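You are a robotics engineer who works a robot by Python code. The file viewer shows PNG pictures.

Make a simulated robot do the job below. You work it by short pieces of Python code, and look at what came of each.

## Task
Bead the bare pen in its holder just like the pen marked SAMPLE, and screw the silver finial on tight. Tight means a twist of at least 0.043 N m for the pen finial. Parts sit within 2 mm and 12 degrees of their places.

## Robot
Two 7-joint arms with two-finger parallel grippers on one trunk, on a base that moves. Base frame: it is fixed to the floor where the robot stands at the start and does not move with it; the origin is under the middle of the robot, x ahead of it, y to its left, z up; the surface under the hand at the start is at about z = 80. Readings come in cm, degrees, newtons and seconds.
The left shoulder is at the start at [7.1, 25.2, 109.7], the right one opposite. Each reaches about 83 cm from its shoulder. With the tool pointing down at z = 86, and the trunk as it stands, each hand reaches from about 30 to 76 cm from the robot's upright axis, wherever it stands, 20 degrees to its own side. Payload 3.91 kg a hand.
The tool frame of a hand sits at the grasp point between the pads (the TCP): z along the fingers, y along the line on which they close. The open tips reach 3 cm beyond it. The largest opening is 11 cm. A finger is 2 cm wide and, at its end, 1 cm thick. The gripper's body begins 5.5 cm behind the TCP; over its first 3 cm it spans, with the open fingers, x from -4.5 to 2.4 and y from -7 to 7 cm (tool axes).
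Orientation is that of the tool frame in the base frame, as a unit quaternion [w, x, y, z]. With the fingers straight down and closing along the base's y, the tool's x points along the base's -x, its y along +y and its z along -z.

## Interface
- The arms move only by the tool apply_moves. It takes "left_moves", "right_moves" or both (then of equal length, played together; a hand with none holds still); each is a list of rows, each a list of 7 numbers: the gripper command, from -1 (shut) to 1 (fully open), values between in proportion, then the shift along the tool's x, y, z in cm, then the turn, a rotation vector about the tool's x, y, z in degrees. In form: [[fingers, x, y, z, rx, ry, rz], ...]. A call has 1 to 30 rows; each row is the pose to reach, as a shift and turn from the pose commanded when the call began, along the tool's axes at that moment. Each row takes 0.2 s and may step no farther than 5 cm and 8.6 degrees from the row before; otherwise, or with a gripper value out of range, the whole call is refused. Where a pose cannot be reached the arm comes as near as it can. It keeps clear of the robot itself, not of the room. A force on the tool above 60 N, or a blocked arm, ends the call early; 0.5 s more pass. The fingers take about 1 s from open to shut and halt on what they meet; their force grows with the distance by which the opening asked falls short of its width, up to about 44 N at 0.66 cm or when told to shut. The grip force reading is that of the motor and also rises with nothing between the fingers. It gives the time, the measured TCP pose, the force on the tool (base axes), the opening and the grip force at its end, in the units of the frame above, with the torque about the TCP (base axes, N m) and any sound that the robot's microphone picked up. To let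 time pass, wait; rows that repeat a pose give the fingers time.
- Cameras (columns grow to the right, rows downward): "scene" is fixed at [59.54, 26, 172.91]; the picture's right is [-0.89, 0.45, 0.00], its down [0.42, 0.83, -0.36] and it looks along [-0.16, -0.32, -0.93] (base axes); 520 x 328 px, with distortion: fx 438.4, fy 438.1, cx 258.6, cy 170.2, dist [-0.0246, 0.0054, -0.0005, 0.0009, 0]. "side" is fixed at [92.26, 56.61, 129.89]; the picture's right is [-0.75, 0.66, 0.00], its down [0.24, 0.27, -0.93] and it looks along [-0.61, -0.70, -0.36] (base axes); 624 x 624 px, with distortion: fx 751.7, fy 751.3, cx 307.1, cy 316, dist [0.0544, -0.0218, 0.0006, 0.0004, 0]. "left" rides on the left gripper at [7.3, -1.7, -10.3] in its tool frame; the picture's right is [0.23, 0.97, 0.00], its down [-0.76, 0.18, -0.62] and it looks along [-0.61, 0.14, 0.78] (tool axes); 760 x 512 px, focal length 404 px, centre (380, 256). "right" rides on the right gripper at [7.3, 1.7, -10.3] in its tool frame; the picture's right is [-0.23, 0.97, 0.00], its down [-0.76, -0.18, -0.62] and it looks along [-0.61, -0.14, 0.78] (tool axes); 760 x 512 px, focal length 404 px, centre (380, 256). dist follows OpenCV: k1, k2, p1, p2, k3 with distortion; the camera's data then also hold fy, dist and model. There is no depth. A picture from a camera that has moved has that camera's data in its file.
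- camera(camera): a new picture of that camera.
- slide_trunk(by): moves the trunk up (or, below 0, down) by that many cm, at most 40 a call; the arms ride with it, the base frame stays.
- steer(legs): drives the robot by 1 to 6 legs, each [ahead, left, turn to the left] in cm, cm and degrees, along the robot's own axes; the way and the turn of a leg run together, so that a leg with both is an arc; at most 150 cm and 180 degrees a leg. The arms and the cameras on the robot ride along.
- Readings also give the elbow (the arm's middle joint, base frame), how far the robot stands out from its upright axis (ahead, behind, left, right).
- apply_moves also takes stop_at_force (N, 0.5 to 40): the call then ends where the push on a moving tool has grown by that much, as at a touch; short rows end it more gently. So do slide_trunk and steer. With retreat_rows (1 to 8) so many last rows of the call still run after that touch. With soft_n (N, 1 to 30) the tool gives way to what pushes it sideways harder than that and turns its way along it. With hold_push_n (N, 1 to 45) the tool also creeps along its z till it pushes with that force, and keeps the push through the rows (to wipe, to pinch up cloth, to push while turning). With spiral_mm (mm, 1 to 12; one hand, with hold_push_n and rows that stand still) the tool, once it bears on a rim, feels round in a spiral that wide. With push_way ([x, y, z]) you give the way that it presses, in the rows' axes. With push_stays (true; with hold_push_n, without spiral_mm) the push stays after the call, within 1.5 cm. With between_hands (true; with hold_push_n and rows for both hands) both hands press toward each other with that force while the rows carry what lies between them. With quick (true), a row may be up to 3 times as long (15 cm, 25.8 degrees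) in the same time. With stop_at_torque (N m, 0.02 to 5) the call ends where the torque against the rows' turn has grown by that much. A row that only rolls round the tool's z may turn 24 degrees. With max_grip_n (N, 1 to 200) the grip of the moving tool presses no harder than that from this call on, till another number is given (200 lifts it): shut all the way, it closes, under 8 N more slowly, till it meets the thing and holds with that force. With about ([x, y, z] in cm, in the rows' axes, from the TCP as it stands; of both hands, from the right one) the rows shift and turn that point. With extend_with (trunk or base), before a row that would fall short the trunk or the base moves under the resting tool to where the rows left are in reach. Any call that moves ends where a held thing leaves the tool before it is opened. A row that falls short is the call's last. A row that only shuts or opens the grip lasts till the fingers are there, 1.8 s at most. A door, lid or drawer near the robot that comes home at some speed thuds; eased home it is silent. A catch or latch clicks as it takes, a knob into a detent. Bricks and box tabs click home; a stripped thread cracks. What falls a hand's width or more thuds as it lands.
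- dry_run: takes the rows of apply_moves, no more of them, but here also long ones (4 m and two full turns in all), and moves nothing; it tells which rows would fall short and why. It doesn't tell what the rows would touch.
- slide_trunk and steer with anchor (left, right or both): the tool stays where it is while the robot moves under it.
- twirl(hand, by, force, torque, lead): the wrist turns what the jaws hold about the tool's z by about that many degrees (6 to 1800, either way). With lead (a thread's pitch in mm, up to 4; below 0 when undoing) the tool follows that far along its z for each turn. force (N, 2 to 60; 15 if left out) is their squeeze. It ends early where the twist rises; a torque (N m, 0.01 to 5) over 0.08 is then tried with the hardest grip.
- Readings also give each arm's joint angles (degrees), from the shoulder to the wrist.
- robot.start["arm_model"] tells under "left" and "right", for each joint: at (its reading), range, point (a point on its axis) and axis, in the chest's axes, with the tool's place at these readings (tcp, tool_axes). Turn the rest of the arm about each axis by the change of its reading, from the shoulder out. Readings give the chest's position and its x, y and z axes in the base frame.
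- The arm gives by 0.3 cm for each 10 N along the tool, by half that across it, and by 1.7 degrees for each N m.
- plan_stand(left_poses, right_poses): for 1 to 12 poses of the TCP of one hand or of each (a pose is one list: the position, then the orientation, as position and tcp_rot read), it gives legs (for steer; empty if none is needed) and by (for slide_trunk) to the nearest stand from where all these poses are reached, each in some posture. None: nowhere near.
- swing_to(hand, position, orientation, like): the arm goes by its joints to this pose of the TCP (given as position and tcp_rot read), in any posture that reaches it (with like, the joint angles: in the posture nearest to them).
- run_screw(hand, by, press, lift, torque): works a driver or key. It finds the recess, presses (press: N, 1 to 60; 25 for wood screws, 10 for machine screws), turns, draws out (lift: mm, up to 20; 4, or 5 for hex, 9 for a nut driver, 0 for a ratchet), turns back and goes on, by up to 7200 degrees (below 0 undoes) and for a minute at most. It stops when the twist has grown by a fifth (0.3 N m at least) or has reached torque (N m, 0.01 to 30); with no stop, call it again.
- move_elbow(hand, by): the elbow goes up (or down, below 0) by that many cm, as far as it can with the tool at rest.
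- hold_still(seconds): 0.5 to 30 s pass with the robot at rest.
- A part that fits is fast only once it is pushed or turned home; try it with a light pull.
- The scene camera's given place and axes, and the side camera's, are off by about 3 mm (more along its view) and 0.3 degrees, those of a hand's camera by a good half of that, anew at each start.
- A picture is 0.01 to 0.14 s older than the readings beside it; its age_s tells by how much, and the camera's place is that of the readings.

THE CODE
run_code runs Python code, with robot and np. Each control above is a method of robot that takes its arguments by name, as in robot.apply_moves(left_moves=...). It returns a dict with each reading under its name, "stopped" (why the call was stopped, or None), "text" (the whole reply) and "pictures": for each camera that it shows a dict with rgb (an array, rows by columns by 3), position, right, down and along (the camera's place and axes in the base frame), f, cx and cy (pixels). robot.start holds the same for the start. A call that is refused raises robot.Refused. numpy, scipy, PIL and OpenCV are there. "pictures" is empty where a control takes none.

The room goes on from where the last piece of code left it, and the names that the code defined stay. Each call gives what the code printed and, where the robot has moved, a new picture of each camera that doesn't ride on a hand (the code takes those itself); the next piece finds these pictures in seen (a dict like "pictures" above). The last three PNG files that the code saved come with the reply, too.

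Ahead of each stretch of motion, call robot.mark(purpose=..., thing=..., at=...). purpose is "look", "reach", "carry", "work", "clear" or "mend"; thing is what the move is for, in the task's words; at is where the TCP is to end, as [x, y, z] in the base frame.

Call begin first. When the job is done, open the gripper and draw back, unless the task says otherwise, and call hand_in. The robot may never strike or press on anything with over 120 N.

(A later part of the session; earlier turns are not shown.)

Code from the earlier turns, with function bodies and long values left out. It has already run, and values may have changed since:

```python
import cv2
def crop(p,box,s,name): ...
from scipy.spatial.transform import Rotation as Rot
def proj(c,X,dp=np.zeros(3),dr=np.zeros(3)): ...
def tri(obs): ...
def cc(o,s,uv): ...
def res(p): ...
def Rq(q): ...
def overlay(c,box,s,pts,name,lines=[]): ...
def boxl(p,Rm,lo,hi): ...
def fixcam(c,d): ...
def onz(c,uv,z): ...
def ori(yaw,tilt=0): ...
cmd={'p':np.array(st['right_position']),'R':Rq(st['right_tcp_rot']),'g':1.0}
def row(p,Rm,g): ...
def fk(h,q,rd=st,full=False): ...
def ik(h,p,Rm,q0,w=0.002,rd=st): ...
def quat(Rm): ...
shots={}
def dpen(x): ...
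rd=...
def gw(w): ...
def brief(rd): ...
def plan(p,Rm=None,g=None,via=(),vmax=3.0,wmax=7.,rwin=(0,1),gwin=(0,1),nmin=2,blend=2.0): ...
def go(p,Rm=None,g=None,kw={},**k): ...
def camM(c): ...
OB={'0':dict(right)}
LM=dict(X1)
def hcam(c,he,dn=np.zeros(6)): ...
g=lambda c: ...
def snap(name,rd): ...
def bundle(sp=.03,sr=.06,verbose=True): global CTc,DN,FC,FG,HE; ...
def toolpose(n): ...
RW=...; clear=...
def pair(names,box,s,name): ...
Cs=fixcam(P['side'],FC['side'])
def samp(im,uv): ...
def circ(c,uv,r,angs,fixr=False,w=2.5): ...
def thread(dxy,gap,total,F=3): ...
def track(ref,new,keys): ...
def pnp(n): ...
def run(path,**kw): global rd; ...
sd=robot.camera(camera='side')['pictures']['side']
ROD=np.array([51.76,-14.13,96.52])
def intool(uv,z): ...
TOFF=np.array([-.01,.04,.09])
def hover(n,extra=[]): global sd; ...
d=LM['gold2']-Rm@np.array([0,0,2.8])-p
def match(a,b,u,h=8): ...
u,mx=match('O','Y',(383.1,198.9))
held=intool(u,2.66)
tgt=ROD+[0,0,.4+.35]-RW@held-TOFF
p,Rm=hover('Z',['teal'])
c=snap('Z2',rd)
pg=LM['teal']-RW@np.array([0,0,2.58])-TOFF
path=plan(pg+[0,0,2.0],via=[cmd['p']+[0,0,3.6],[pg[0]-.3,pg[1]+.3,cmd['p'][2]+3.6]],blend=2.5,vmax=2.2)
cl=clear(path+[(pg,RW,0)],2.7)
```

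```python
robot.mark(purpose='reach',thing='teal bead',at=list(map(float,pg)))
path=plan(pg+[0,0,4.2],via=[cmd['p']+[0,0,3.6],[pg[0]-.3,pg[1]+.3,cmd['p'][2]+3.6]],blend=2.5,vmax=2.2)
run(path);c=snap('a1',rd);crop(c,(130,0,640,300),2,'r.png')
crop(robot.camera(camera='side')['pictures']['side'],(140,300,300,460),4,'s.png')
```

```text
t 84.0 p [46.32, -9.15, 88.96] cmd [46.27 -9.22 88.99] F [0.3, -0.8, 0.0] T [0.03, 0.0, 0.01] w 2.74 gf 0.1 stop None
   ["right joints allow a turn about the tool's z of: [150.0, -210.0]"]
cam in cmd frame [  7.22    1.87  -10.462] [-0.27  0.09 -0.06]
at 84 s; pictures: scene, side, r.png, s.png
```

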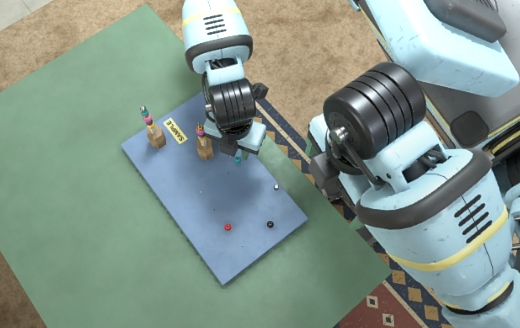

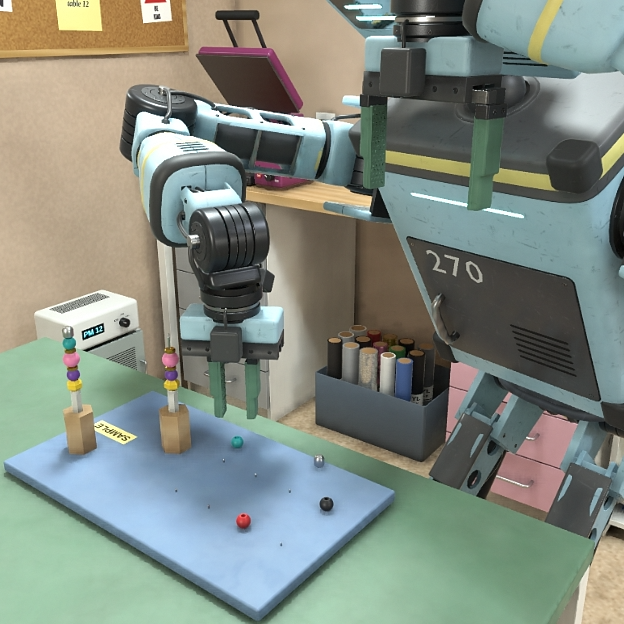

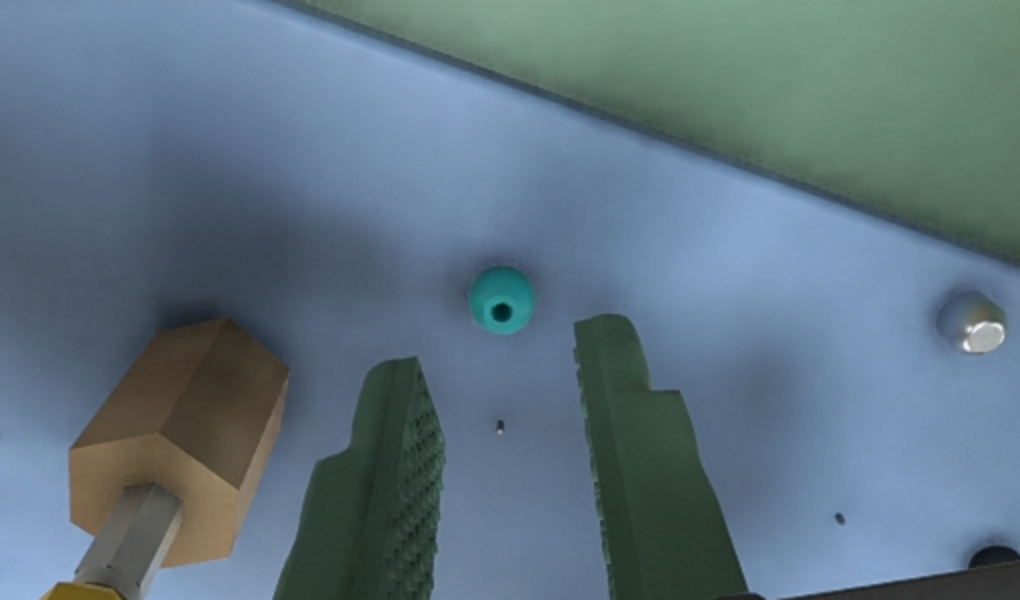

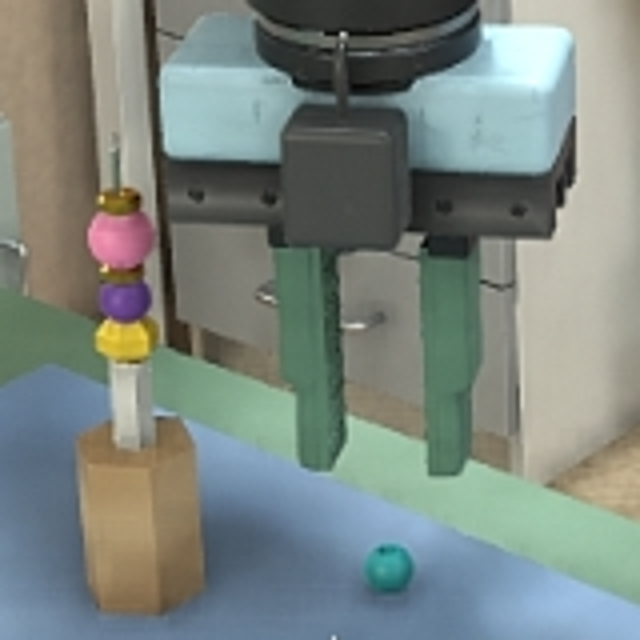

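```python
u=circ(shots['a1'],cc((130,0),2,(501.5,300)),16.5,np.r_[0:360:6]);print(u)
OB['a1']={k:cc((130,0),2,v) for k,v in {'p1':(500,427),'h6':(69,449),'h1':(159,433),'h2':(238,491),'h3':(230,556)}.items()};OB['a1']['teal']=tuple(u[0][:2])
p,Rm=pnp('a1');cS=hcam(shots['a1'],HE,DN['a1']);b=onz(cS,OB['a1']['teal'],LM['teal'][2]);print(b,LM['teal'])
d=b-Rm@np.array([0,0,2.58])-p;print(d)
go(cmd['p']+d,vmax=1,kw=dict(stop_at_force=3))
assert not rd['stopped']
run([(cmd['p'],cmd['R'],-1)],max_grip_n=15)
snap('a2',rd)
assert 1.2<rd['right_gripper_width']<1.7
u=circ(shots['a2'],proj(CTc,[0,0,2.58])[0],20,np.r_[215:325:5,55:125:5],w=4);print(u)
held=intool(u[0][:2],2.65);print(held)
if np.abs(held[:2]).max()>.2: held=np.array([0,0,2.65])
tgt=ROD+[0,0,.63+.35]-RW@held-TOFF;print(tgt)
robot.mark(purpose='carry',thing='teal bead',at=list(map(float,tgt-[0,0,2.1])))
path=plan(tgt,via=[[cmd['p'][0],cmd['p'][1],tgt[2]+1.6],tgt+[0,0,1.5]],blend=3,vmax=2.4)
print(clear(path,1.5));run(path)
p,Rm=hover('a3')
u1=circ(shots['a3'],u[0][:2],20,np.r_[215:325:5,55:125:5]);u2=circ(sd,proj(Cs,p+Rm@held)[0],6.4,np.r_[55:125:6,240:300:6]);print(u1,u2,tri([(hcam(shots['a3'],HE,DN['a3']),u1[0][:2]),(Cs,u2[0][:2])]))
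```

```text
(array([380.94296109, 149.89938773,  16.76097561]), np.float64(0.3583549882503476))
a1 6 pts rms 0.53 DN [ 0.03 -0.02  0.02] tool [46.233 -9.103 89.1  ] -cmd [-0.033  0.116  0.112] [-0.11  0.14 -0.18]
[46.23875581 -9.18351348 82.29751522] [46.25650784 -9.17879034 82.29751522]
[ 0.01165085 -0.07581148 -4.22216565]
t 86.2 p [46.32, -9.33, 84.92] cmd [46.28 -9.29 84.77] F [-0.2, -0.6, -0.2] T [-0.02, 0.0, -0.04] w 2.74 gf 0.1 stop None
   ["right joints allow a turn about the tool's z of: [130.0, -210.0]"]
t 87.7 p [46.27, -9.32, 84.68] cmd [46.28 -9.29 84.77] F [-0.4, 0.8, 0.7] T [0.0, 0.0, -0.01] w 1.38 gf 13.0 stop None
   ["right joints allow a turn about the tool's z of: [130.0, -210.0]"]
cam in cmd frame [  7.317   1.615 -10.455] [-0.26  0.06 -0.06]
(array([382.49769744, 198.19338372,  17.87550044]), np.float64(0.41710076396775264))
[-0.01535524 -0.02307766  2.65      ]
[ 51.74314686 -14.16312461 100.06      ]
[0.9 0.9 0.9 0.9 1.6 2.2 3.9 4.1 4.4 4.2 2.8 1.9 1.8 1.5 0.9 0.7]
t 91.2 p [51.71, -14.08, 100.19] cmd [ 51.74 -14.16 100.06] F [-0.3, 0.2, 0.2] T [-0.02, -0.02, 0.02] w 1.38 gf 13.4 stop None
   ["right joints allow a turn about the tool's z of: [170.0, -190.0]"]
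cam in cmd frame [  7.218   1.807 -10.45 ] [-0.27  0.15 -0.01]
a3 14 pts rms 0.39 DN [-0.   -0.07  0.04] tool [ 51.714 -14.128 100.179] -cmd [-0.03   0.036  0.119] [-0.11  0.13 -0.1 ]
held pt [ 51.735 -14.14   97.529] rod [ 51.76 -14.13  96.52] rod px in crop [[323. 354.]
 [321. 126.]] side rod,held [[1011.  435.]
 [1002.  270.]]
(array([383.38758511, 199.52966517,  19.10651353]), np.float64(0.12506684872420948)) (array([167.84312295, 325.06020381,   6.38656179]), np.float64(0.07336954540530627)) (array([ 51.74265147, -14.10149338,  97.58918696]), array([-0.09865638,  0.05409561,  0.33875532,  0.06676901]))
at 91 s; pictures: scene, side, r.png
```

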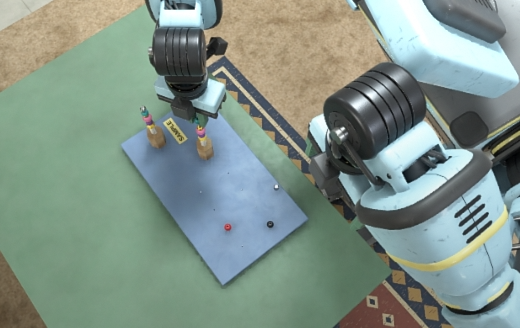

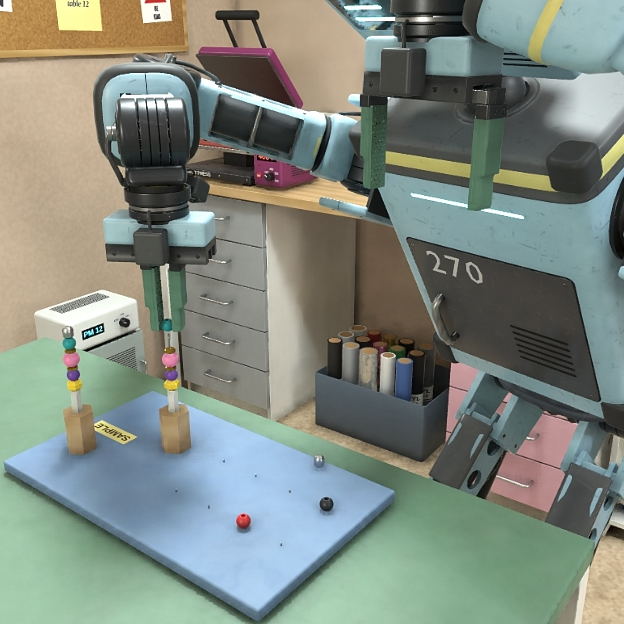

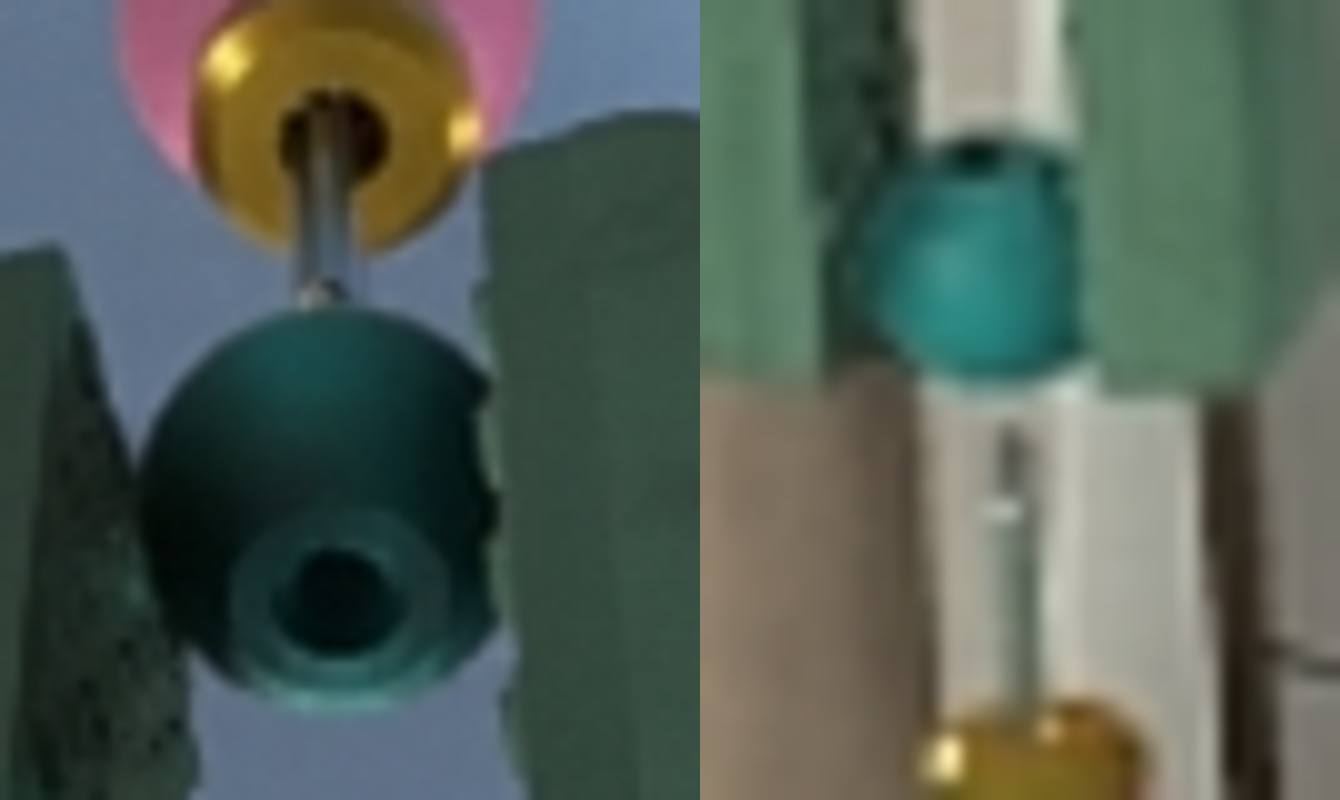

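```python
thread((0,-.02),.4,2.22)
c=snap('a4',rd);crop(c,(300,100,470,280),3,'a.png')
assert rd['right_position'][2]<98.3
robot.mark(purpose='clear',thing='teal bead',at=list(map(float,cmd['p']+[0,0,3.])))
run([(cmd['p'],cmd['R'],gw(2.7))])
zstack=95.9
pg=LM['finial']-RW@np.array([0,0,2.58])-TOFF
robot.mark(purpose='reach',thing='silver finial',at=list(map(float,pg)))
path=plan(pg+[0,0,2.0],via=[cmd['p']+[0,0,3.4],cmd['p']+[-3,4.3,3.],[pg[0],pg[1],91.]],blend=2.5,vmax=2.4)
cl=clear(path,2.7);print(len(path),cl)
dr=robot.dry_run(right_moves=[row(*a) for a in path])['text'];print(dr)
if cl.min()>.25 and 'fall short' not in dr:
    run(path);c=snap('b1',rd);crop(c,(130,0,640,300),2,'r.png');crop(c,(345,135,420,210),10,'s.png')
```

```text
t 93.7 p [51.77, -14.08, 97.76] cmd [ 51.74 -14.18  97.84] F [-0.6, 0.4, 0.7] T [0.0, -0.04, -0.02] w 1.38 gf 12.7 stop None
   ["right joints allow a turn about the tool's z of: [170.0, -190.0]"]
cam in cmd frame [  7.162   1.824 -10.52 ] [-0.31  0.07  0.01]
t 94.3 p [51.76, -14.08, 97.76] cmd [ 51.74 -14.18  97.84] F [0.4, -0.1, 0.3] T [0.0, 0.02, -0.03] w 2.69 gf 0.1 stop None
   ["right joints allow a turn about the tool's z of: [170.0, -190.0]"]
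18 [ 0.4  0.4  0.8  1.3  1.3  1.5  2.7  4.3  6.1  7.4  8.1  9.2 10.4 11.1
 11.3 11.3 11.3 11.3]
every row is in reach
t 98.2 p [41.51, 0.46, 86.76] cmd [41.54  0.42 86.74] F [0.1, 0.4, -0.2] T [0.04, 0.0, -0.02] w 2.69 gf 0.0 stop None
   ["right joints allow a turn about the tool's z of: [140.0, -220.0]"]
cam in cmd frame [  7.063   1.679 -10.442] [-0.2   0.2  -0.02]
at 98 s; pictures: scene, side, a.png, r.png, s.png
```

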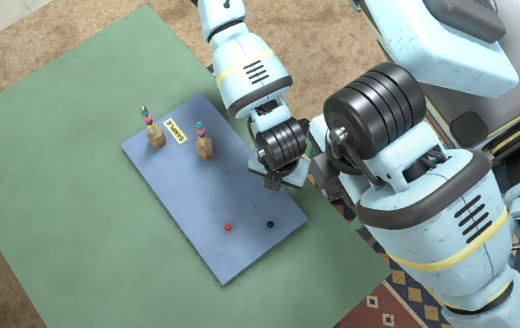

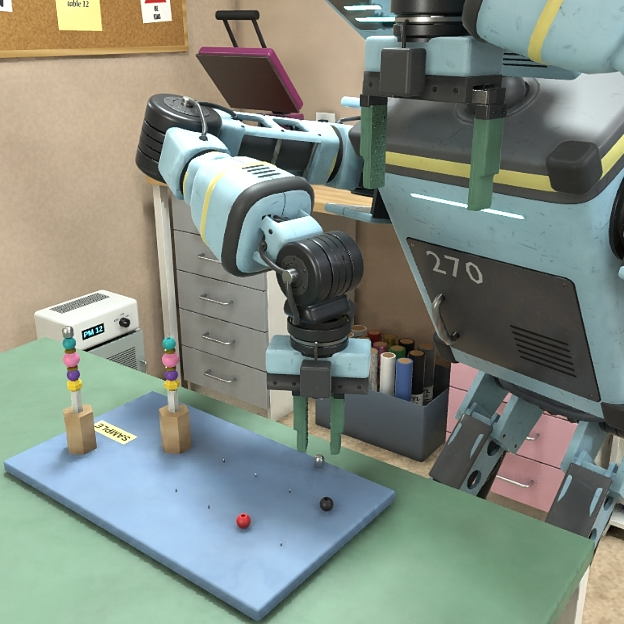

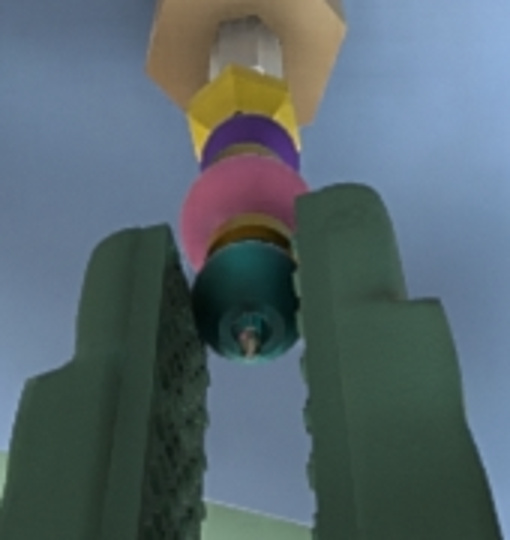

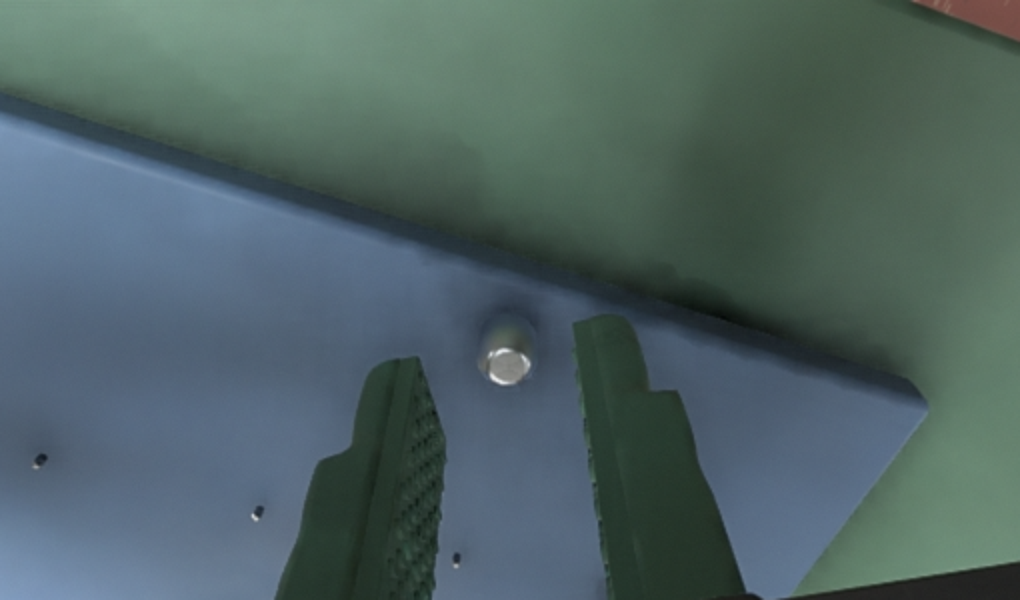

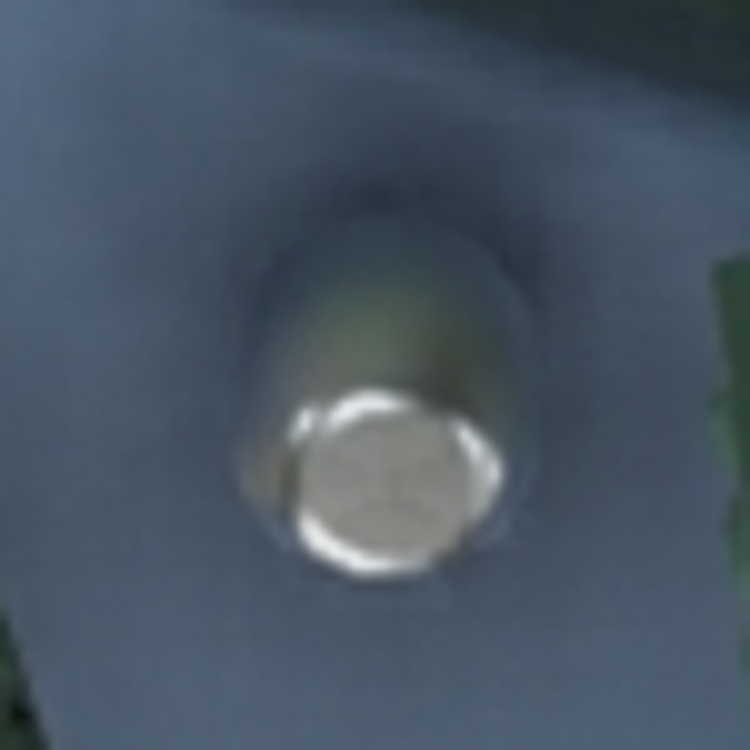

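```python
LM['p7']=np.array([47.58,2.335,81.8])
OB['b1']={k:cc((130,0),2,v) for k,v in {'p1':(40,461.5),'p2':(258,513.5),'p7':(457,561)}.items()}
p,Rm=pnp('b1');cb=hcam(shots['b1'],HE,DN['b1'])
crop(shots['a1'],(590,135,645,190),10,'a.png')
x,e=tri([(cb,(384.0,183.2)),(hcam(shots['a1'],HE,DN['a1']),(623,168.25))]);print(x,e,Rm.T@(x-p))
x,e=tri([(cb,(384.0,183.2)),(hcam(shots['a1'],HE,DN['a1']),(623,168.25)),(hcam(shots['S'],HE,DN['S']),(423.9,2.0))]);print(x,e,Rm.T@(x-p),LM['finial'])
sd=robot.camera(camera='side')['pictures']['side'];shots['sb1']=sd;crop(sd,(50,318,195,400),8,'s.png')
```

```text
b1 3 pts rms 0.18 DN [-0.1  -0.05 -0.06] tool [41.618  0.451 86.74 ] -cmd [0.075 0.033 0.003] [-0.23  0.14 -0.18]
[41.57938771  0.4693367  82.9874355 ] [-0.0154132  -0.2692969   0.01783206  0.30664335] [2.85312142e-05 4.41834312e-02 3.75312072e+00]
[41.65795002  0.56772353 82.84174781] [ 1.18028568  0.60350144 -1.40462873  1.21714621  0.04082794 -1.30881655] [-0.12477508  0.06530982  3.89823918] [41.53280118  0.45831401 82.24756931]
at 98 s; pictures: a.png, s.png
```

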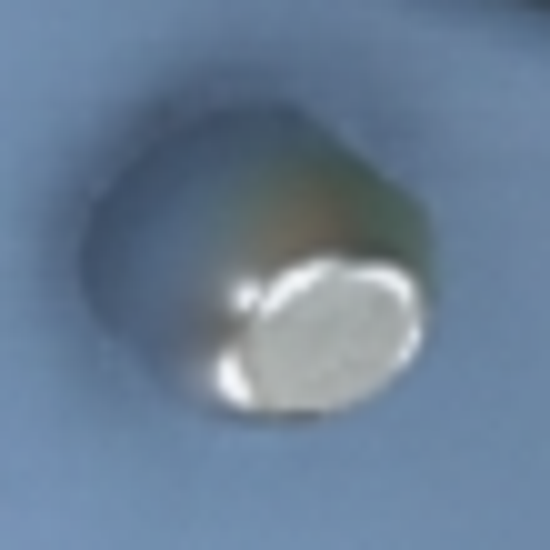

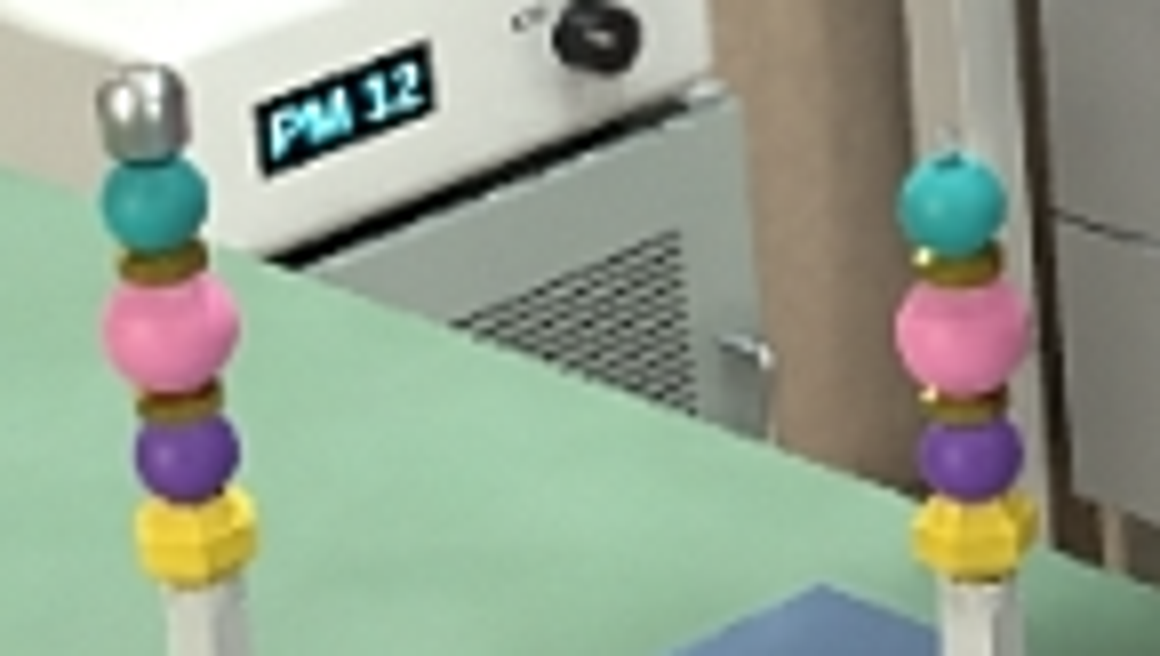

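```python
ft=onz(cb,(384.0,183.2),82.93);d=ft-Rm@np.array([0,0,1.95])-p;print(ft,d)
d[:2]+=[.03,0]
go(cmd['p']+d,nmin=4,kw=dict(stop_at_force=3))
assert not rd['stopped']
snap('b2',rd);u,mx=match('b1','b2',(384,183.2));print(proj(CTc,[0,0,1.95]))
crop(shots['b2'],(345,160,420,235),8,'a.png')
OB['b2']=track('b1','b2',['p1','p2','p7']);p,Rm=pnp('b2');print(Rm.T@(ft-p))
```

```text
[41.61606946  0.49079683 82.93      ] [ 0.00265657  0.04711916 -1.86026962]
t 99.4 p [41.51, 0.44, 85.0] cmd [41.58  0.47 84.88] F [-0.1, -1.1, -0.5] T [0.0, -0.02, 0.02] w 2.69 gf 0.2 stop None
   ["right joints allow a turn about the tool's z of: [120.0, -220.0]"]
cam in cmd frame [  7.248   1.836 -10.513] [-0.27  0.04 -0.02]
[[383.12485807 207.85436911]]
b2 1 pts rms 0.01 DN [-0.02 -0.04 -0.  ] tool [41.469  0.523 85.001] -cmd [-0.106  0.058  0.124] [-0.16  0.23 -0.06]
[-0.0976692  -0.12330125  2.07018736]
at 99 s; pictures: scene, side, a.png
```

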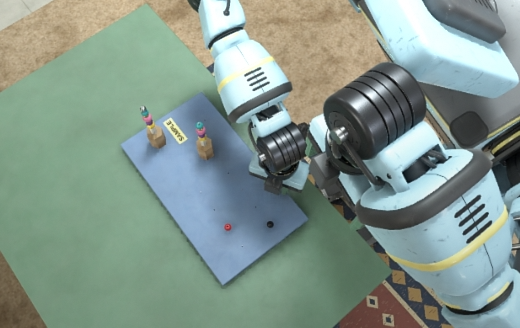

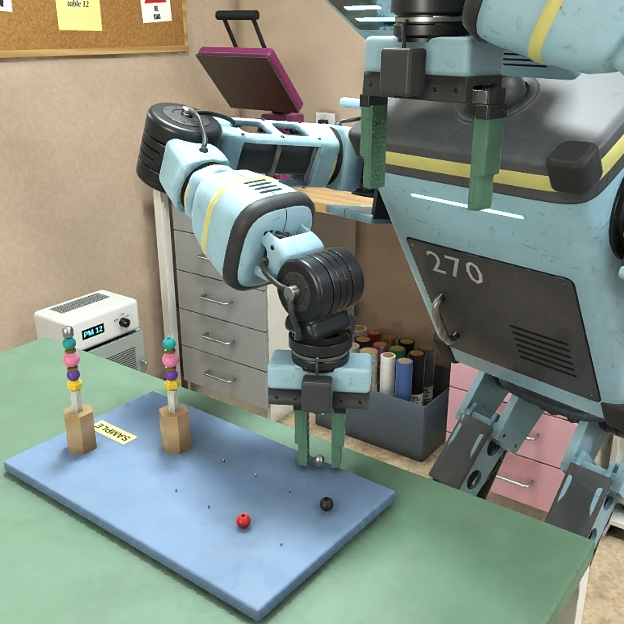

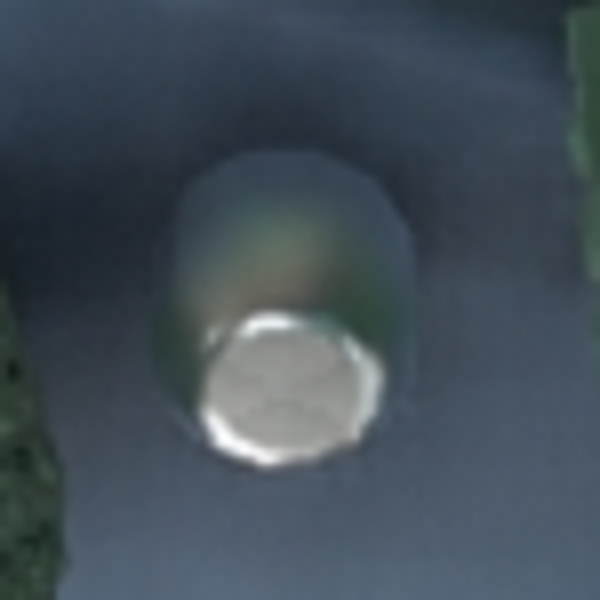

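```python
p1=cmd['p']+[.05,-.015,-.04]
run([(p1,cmd['R'],gw(2.0)),(p1,cmd['R'],-1)],max_grip_n=15)
snap('b3',rd)
assert 1.0<rd['right_gripper_width']<1.3
u,mx=match('b2','b3',(380.6,208.5),13);print(u,mx)
held=intool(u,2.0)+[0,0,1.25];print(held)
tgt=ROD+[0,0,.4]-RW@held-TOFF;print(tgt)
robot.mark(purpose='carry',thing='silver finial',at=list(map(float,tgt-[0,0,.6])))
path=plan(tgt,via=[cmd['p']+[0,0,4],tgt+[-2.2,3,1.6],tgt+[0,0,1.5]],blend=3,vmax=2.4)
print(clear(path,1.2));run(path)
p,Rm=hover('b4');pair(['b2','b3','b4'],(355,170,410,230),7,'a.png')
```

```text
t 101.0 p [41.55, 0.49, 84.82] cmd [41.63  0.45 84.84] F [0.4, -0.5, 0.5] T [0.02, -0.01, -0.01] w 1.17 gf 16.1 stop None
   ["right joints allow a turn about the tool's z of: [120.0, -220.0]"]
cam in cmd frame [  7.218   1.856 -10.493] [-0.37 -0.01 -0.06]
[383.85 209.25] 0.8491248488426208
[-0.09280373  0.00571914  3.25      ]
[ 51.70486023 -14.23634797 100.08      ]
[11.3 11.3 11.3 11.1 10.2  8.8  7.6  6.6  6.3  5.6  3.9  2.6  2.   1.9
  1.9  1.4  0.7  0.5]
t 104.8 p [51.56, -14.24, 100.14] cmd [ 51.7  -14.24 100.08] F [0.2, 0.7, 0.1] T [0.0, -0.01, -0.02] w 1.17 gf 15.4 stop None
   ["right joints allow a turn about the tool's z of: [170.0, -190.0]"]
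cam in cmd frame [  7.312   1.869 -10.62 ] [-0.2   0.12 -0.16]
b4 13 pts rms 0.39 DN [ 0.06 -0.05 -0.04] tool [ 51.612 -14.21  100.282] -cmd [-0.093  0.026  0.202] [-0.13  0.19 -0.11]
held pt [ 51.667 -14.151  97.032] rod [ 51.76 -14.13  96.52] rod px in crop [[329. 372.]
 [327. 145.]] side rod,held [[1011.  435.]
 [1017.  347.]]
at 105 s; pictures: scene, side, r.png, a.png
```

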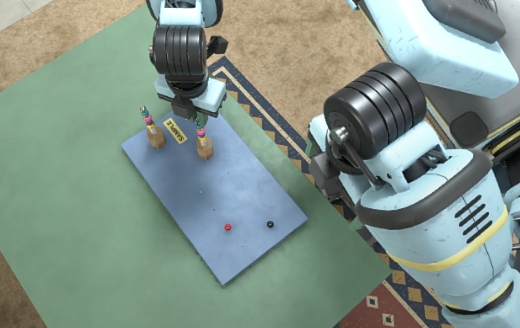

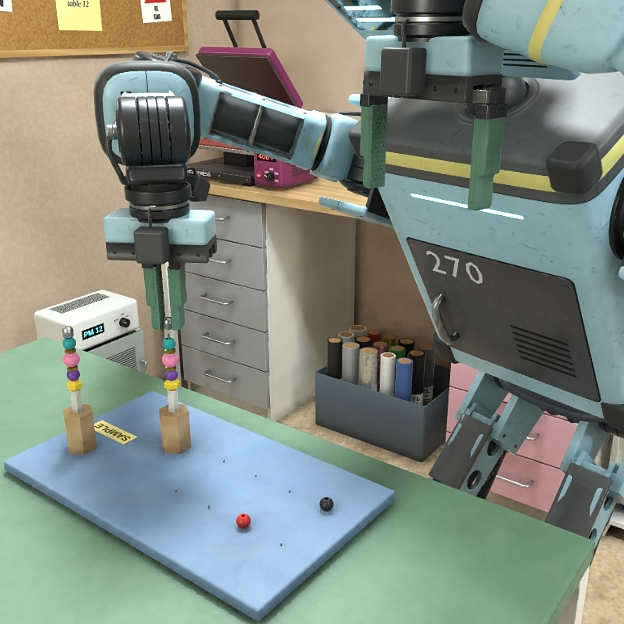

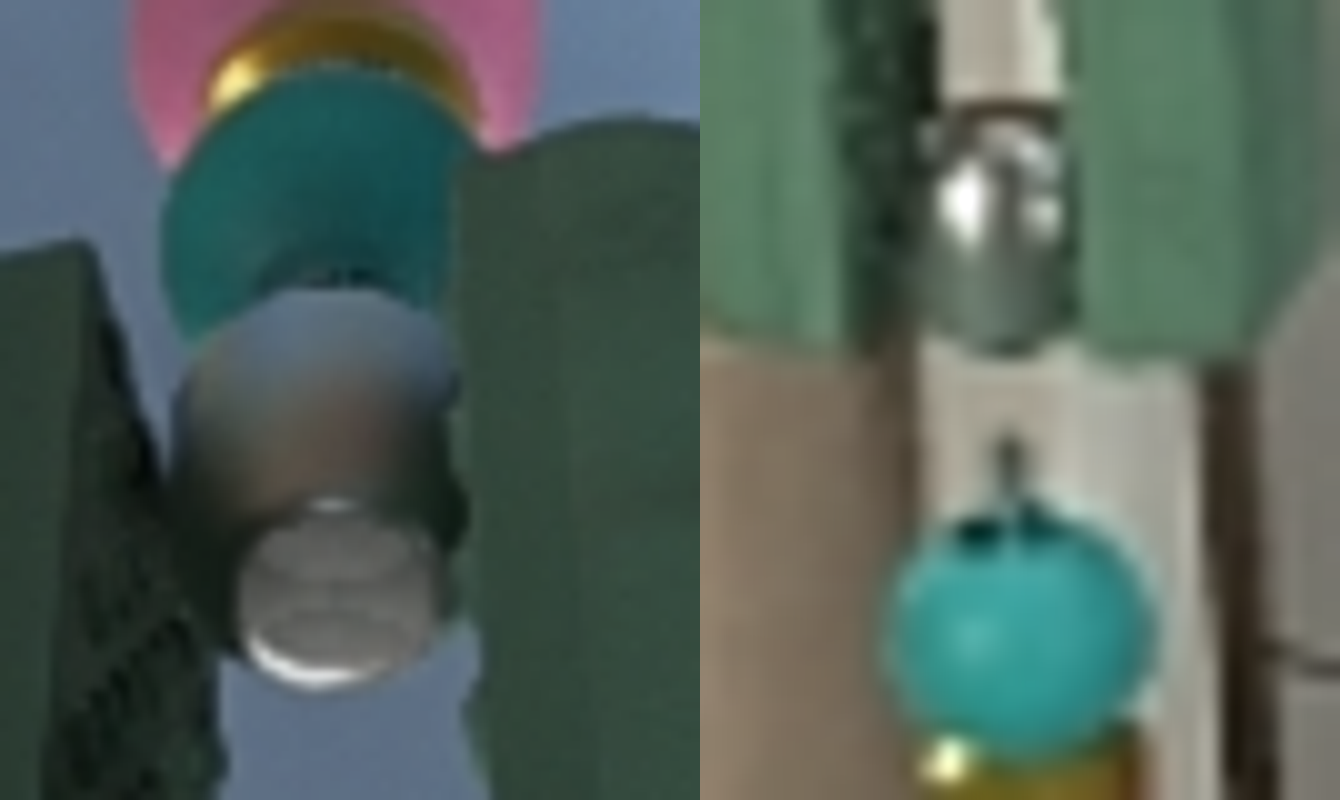

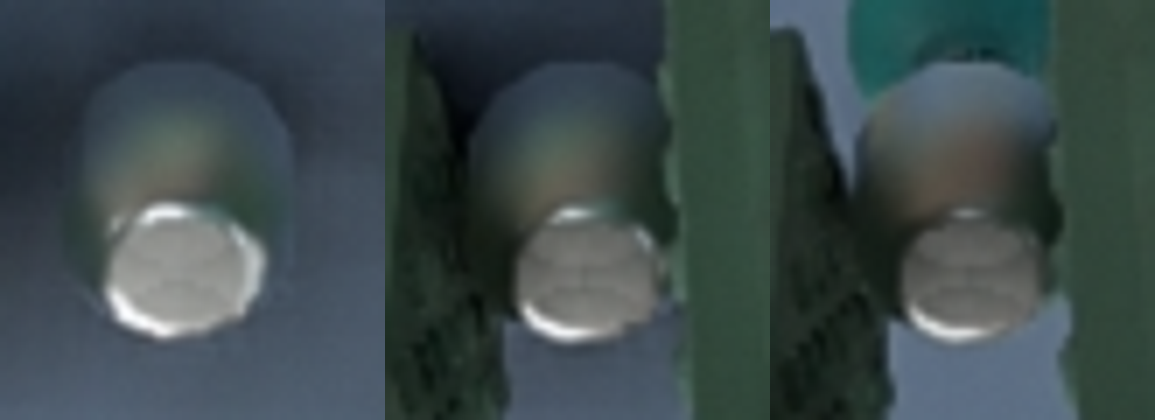

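```python
x,e=tri([(hcam(shots['b4'],HE,DN['b4']),(383.5,209.5)),(Cs,(168.1,318.2))]);print(x,e,Rm.T@(x-p))
held=Rm.T@(x-p)+[0,0,1.25]
go(cmd['p']+[.04,.015,-.33],nmin=2,kw=dict(stop_at_force=3))
p,Rm=hover('b5')
```

```text
[ 51.63158158 -14.18701788  98.38470735] [-0.01628998  0.00902618  0.05792251  0.01208742] [-0.03713396  0.00333568  1.89720196]
t 105.5 p [51.78, -14.15, 99.81] cmd [ 51.74 -14.22  99.75] F [0.9, 0.3, -0.2] T [-0.03, 0.03, 0.01] w 1.17 gf 15.8 stop None
   ["right joints allow a turn about the tool's z of: [170.0, -190.0]"]
cam in cmd frame [  7.24   1.77 -10.51] [-0.26  0.16 -0.07]
b5 13 pts rms 0.32 DN [-0.02  0.05  0.01] tool [ 51.683 -14.112  99.886] -cmd [-0.062  0.109  0.136] [-0.11  0.23 -0.08]
held pt [ 51.695 -14.091  96.738] rod [ 51.76 -14.13  96.52] rod px in crop [[315. 398.]
 [314. 164.]] side rod,held [[1011.  435.]
 [1022.  398.]]
at 106 s; pictures: scene, side, r.png
```

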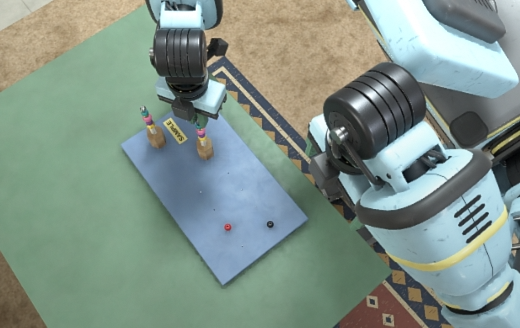

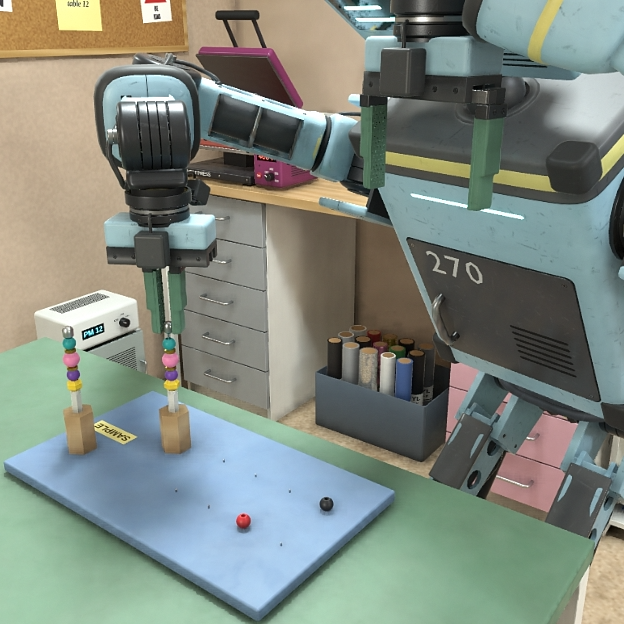

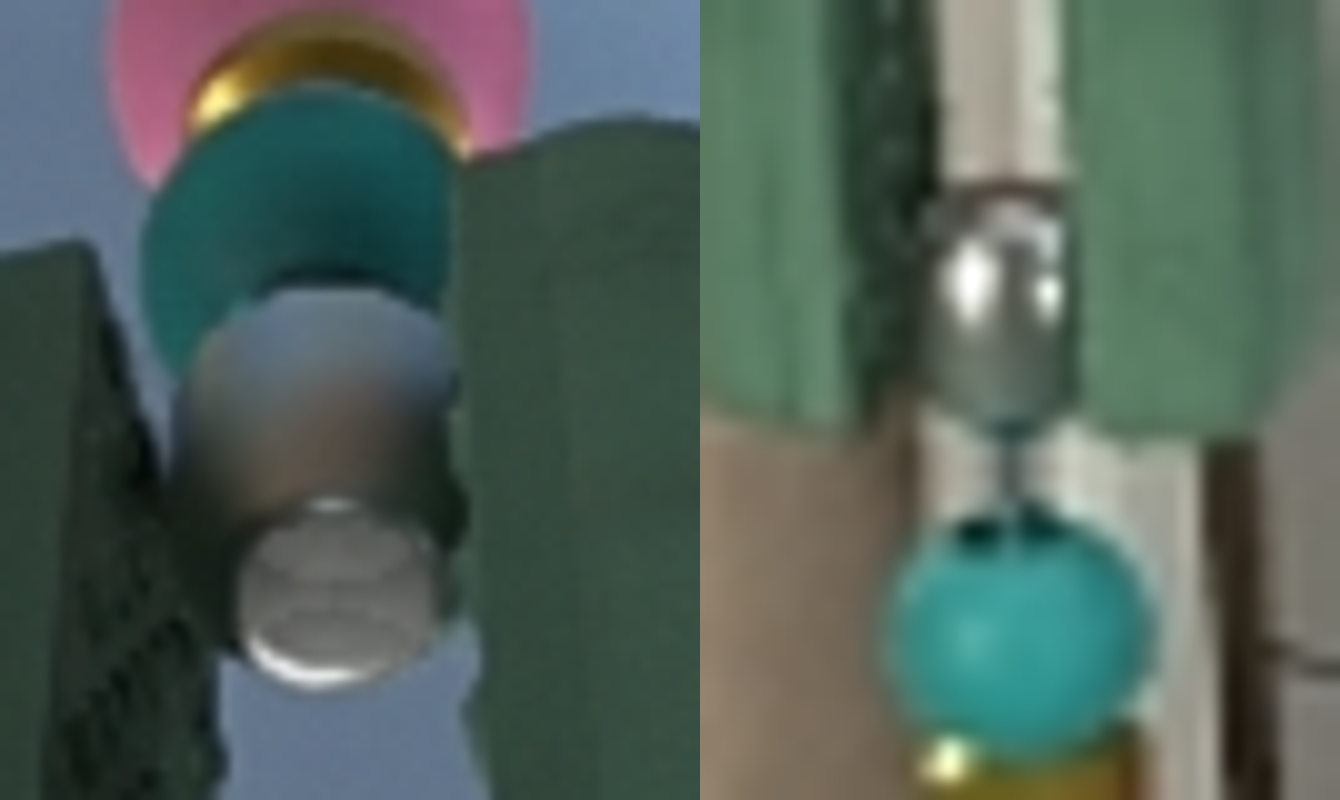

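```python
p0=cmd['p']+[.03,-.03,0]
run([(p0-[0,0,z],cmd['R'],-1) for z in [.03,.08,.14,.2,.26,.32,.38,.44,.5,.56,.62,.68,.74]],stop_at_force=3)
p,Rm=hover('b6')
```

```text
t 108.0 p [51.73, -14.08, 99.4] cmd [ 51.77 -14.25  99.35] F [0.1, -0.2, 0.9] T [-0.01, -0.02, -0.01] w 1.17 gf 15.6 stop stopped in row 10 (right hand): the force on the tool changed by as much as was asked; the commanded pose now lies on the row's line, as far along as the tool got
   ["right joints allow a turn about the tool's z of: [170.0, -190.0]", "stopped in row 10 (right hand): the force on the tool changed by as much as was asked; the commanded pose now lies on the row's line, as far along as the tool got"]
cam in cmd frame [  7.164   1.675 -10.65 ] [-0.2   0.03 -0.05]
b6 13 pts rms 0.62 DN [-0.11  0.07 -0.01] tool [ 51.747 -14.133  99.609] -cmd [-0.027  0.118  0.259] [-0.09  0.21 -0.09]
held pt [ 51.761 -14.111  96.462] rod [ 51.76 -14.13  96.52] rod px in crop [[328. 423.]
 [325. 183.]] side rod,held [[1011.  435.]
 [1013.  445.]]
at 108 s; pictures: scene, side, r.png
```

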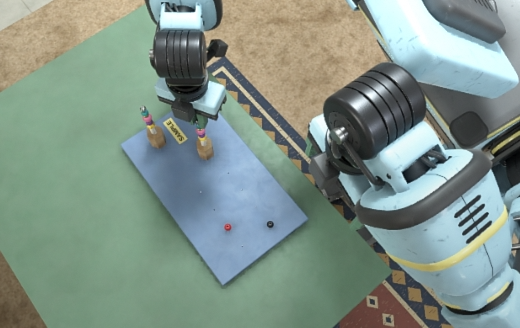

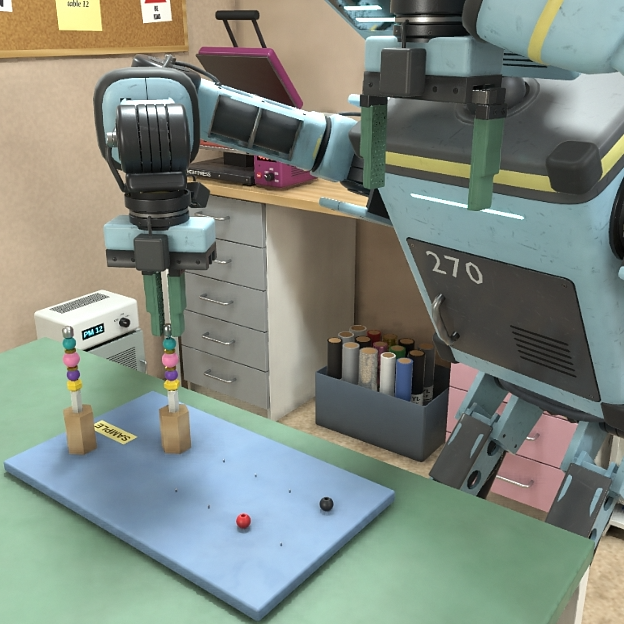

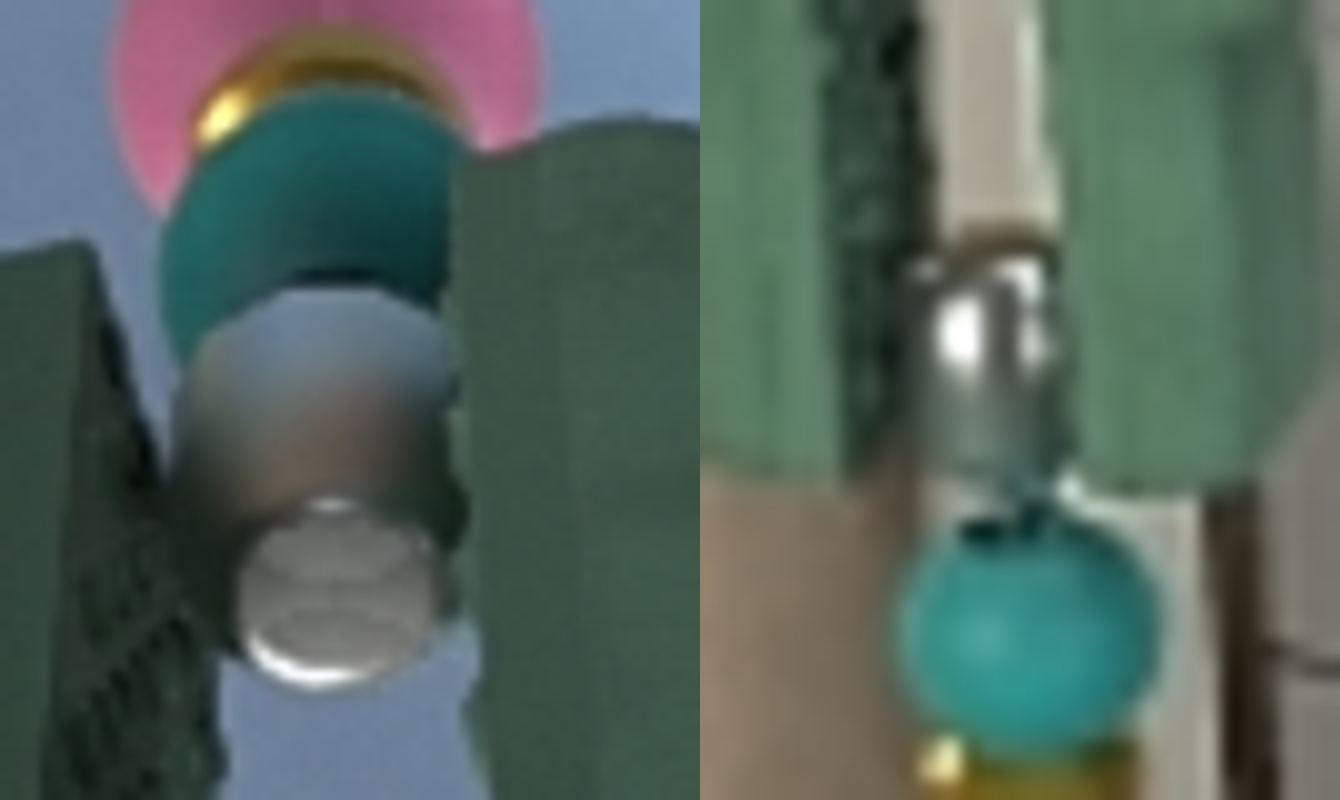

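```python
robot.mark(purpose='work',thing='silver finial',at=list(map(float,cmd['p']-[0,0,.3])))
ecc=np.array([-.05,0,0]);R1=cmd['R'].copy();c1=cmd['p']+R1@ecc
path=[]
for a in [0,4]+list(range(12,161,8))+[160]:
    Rn=R1@Rot.from_euler('z',a,degrees=True).as_matrix();path.append((c1-Rn@ecc,Rn,-1))
dr=robot.dry_run(right_moves=[row(*a) for a in path])['text'];print(dr)
if 'fall short' not in dr:
    run(path,hold_push_n=3,stop_at_torque=.08)
    c=snap('b7',rd);crop(c,(130,0,640,300),2,'r.png')
    sd=robot.camera(camera='side')['pictures']['side'];shots['sb7']=sd;pair(['sb6','sb7'],(148,312,190,352),14,'s.png');print(rd['right_tcp_rot'],rd['right_joint angles'])
```

```text
every row is in reach
t 112.8 p [51.85, -14.2, 99.39] cmd [ 51.84 -14.17  99.34] F [-0.4, -0.7, 3.7] T [0.01, 0.03, 0.02] w 1.17 gf 15.7 stop None
   ["right joints allow a turn about the tool's z of: [10.0, -350.0]"]
cam in cmd frame [  7.336   1.711 -10.55 ] [-0.01  0.03  0.12]
[0.0, 0.857, 0.515, 0.0] [156.9, 25.1, -125.7, 97.0, 122.5, -71.1, 173.7]
at 113 s; pictures: scene, side, r.png, s.png
```

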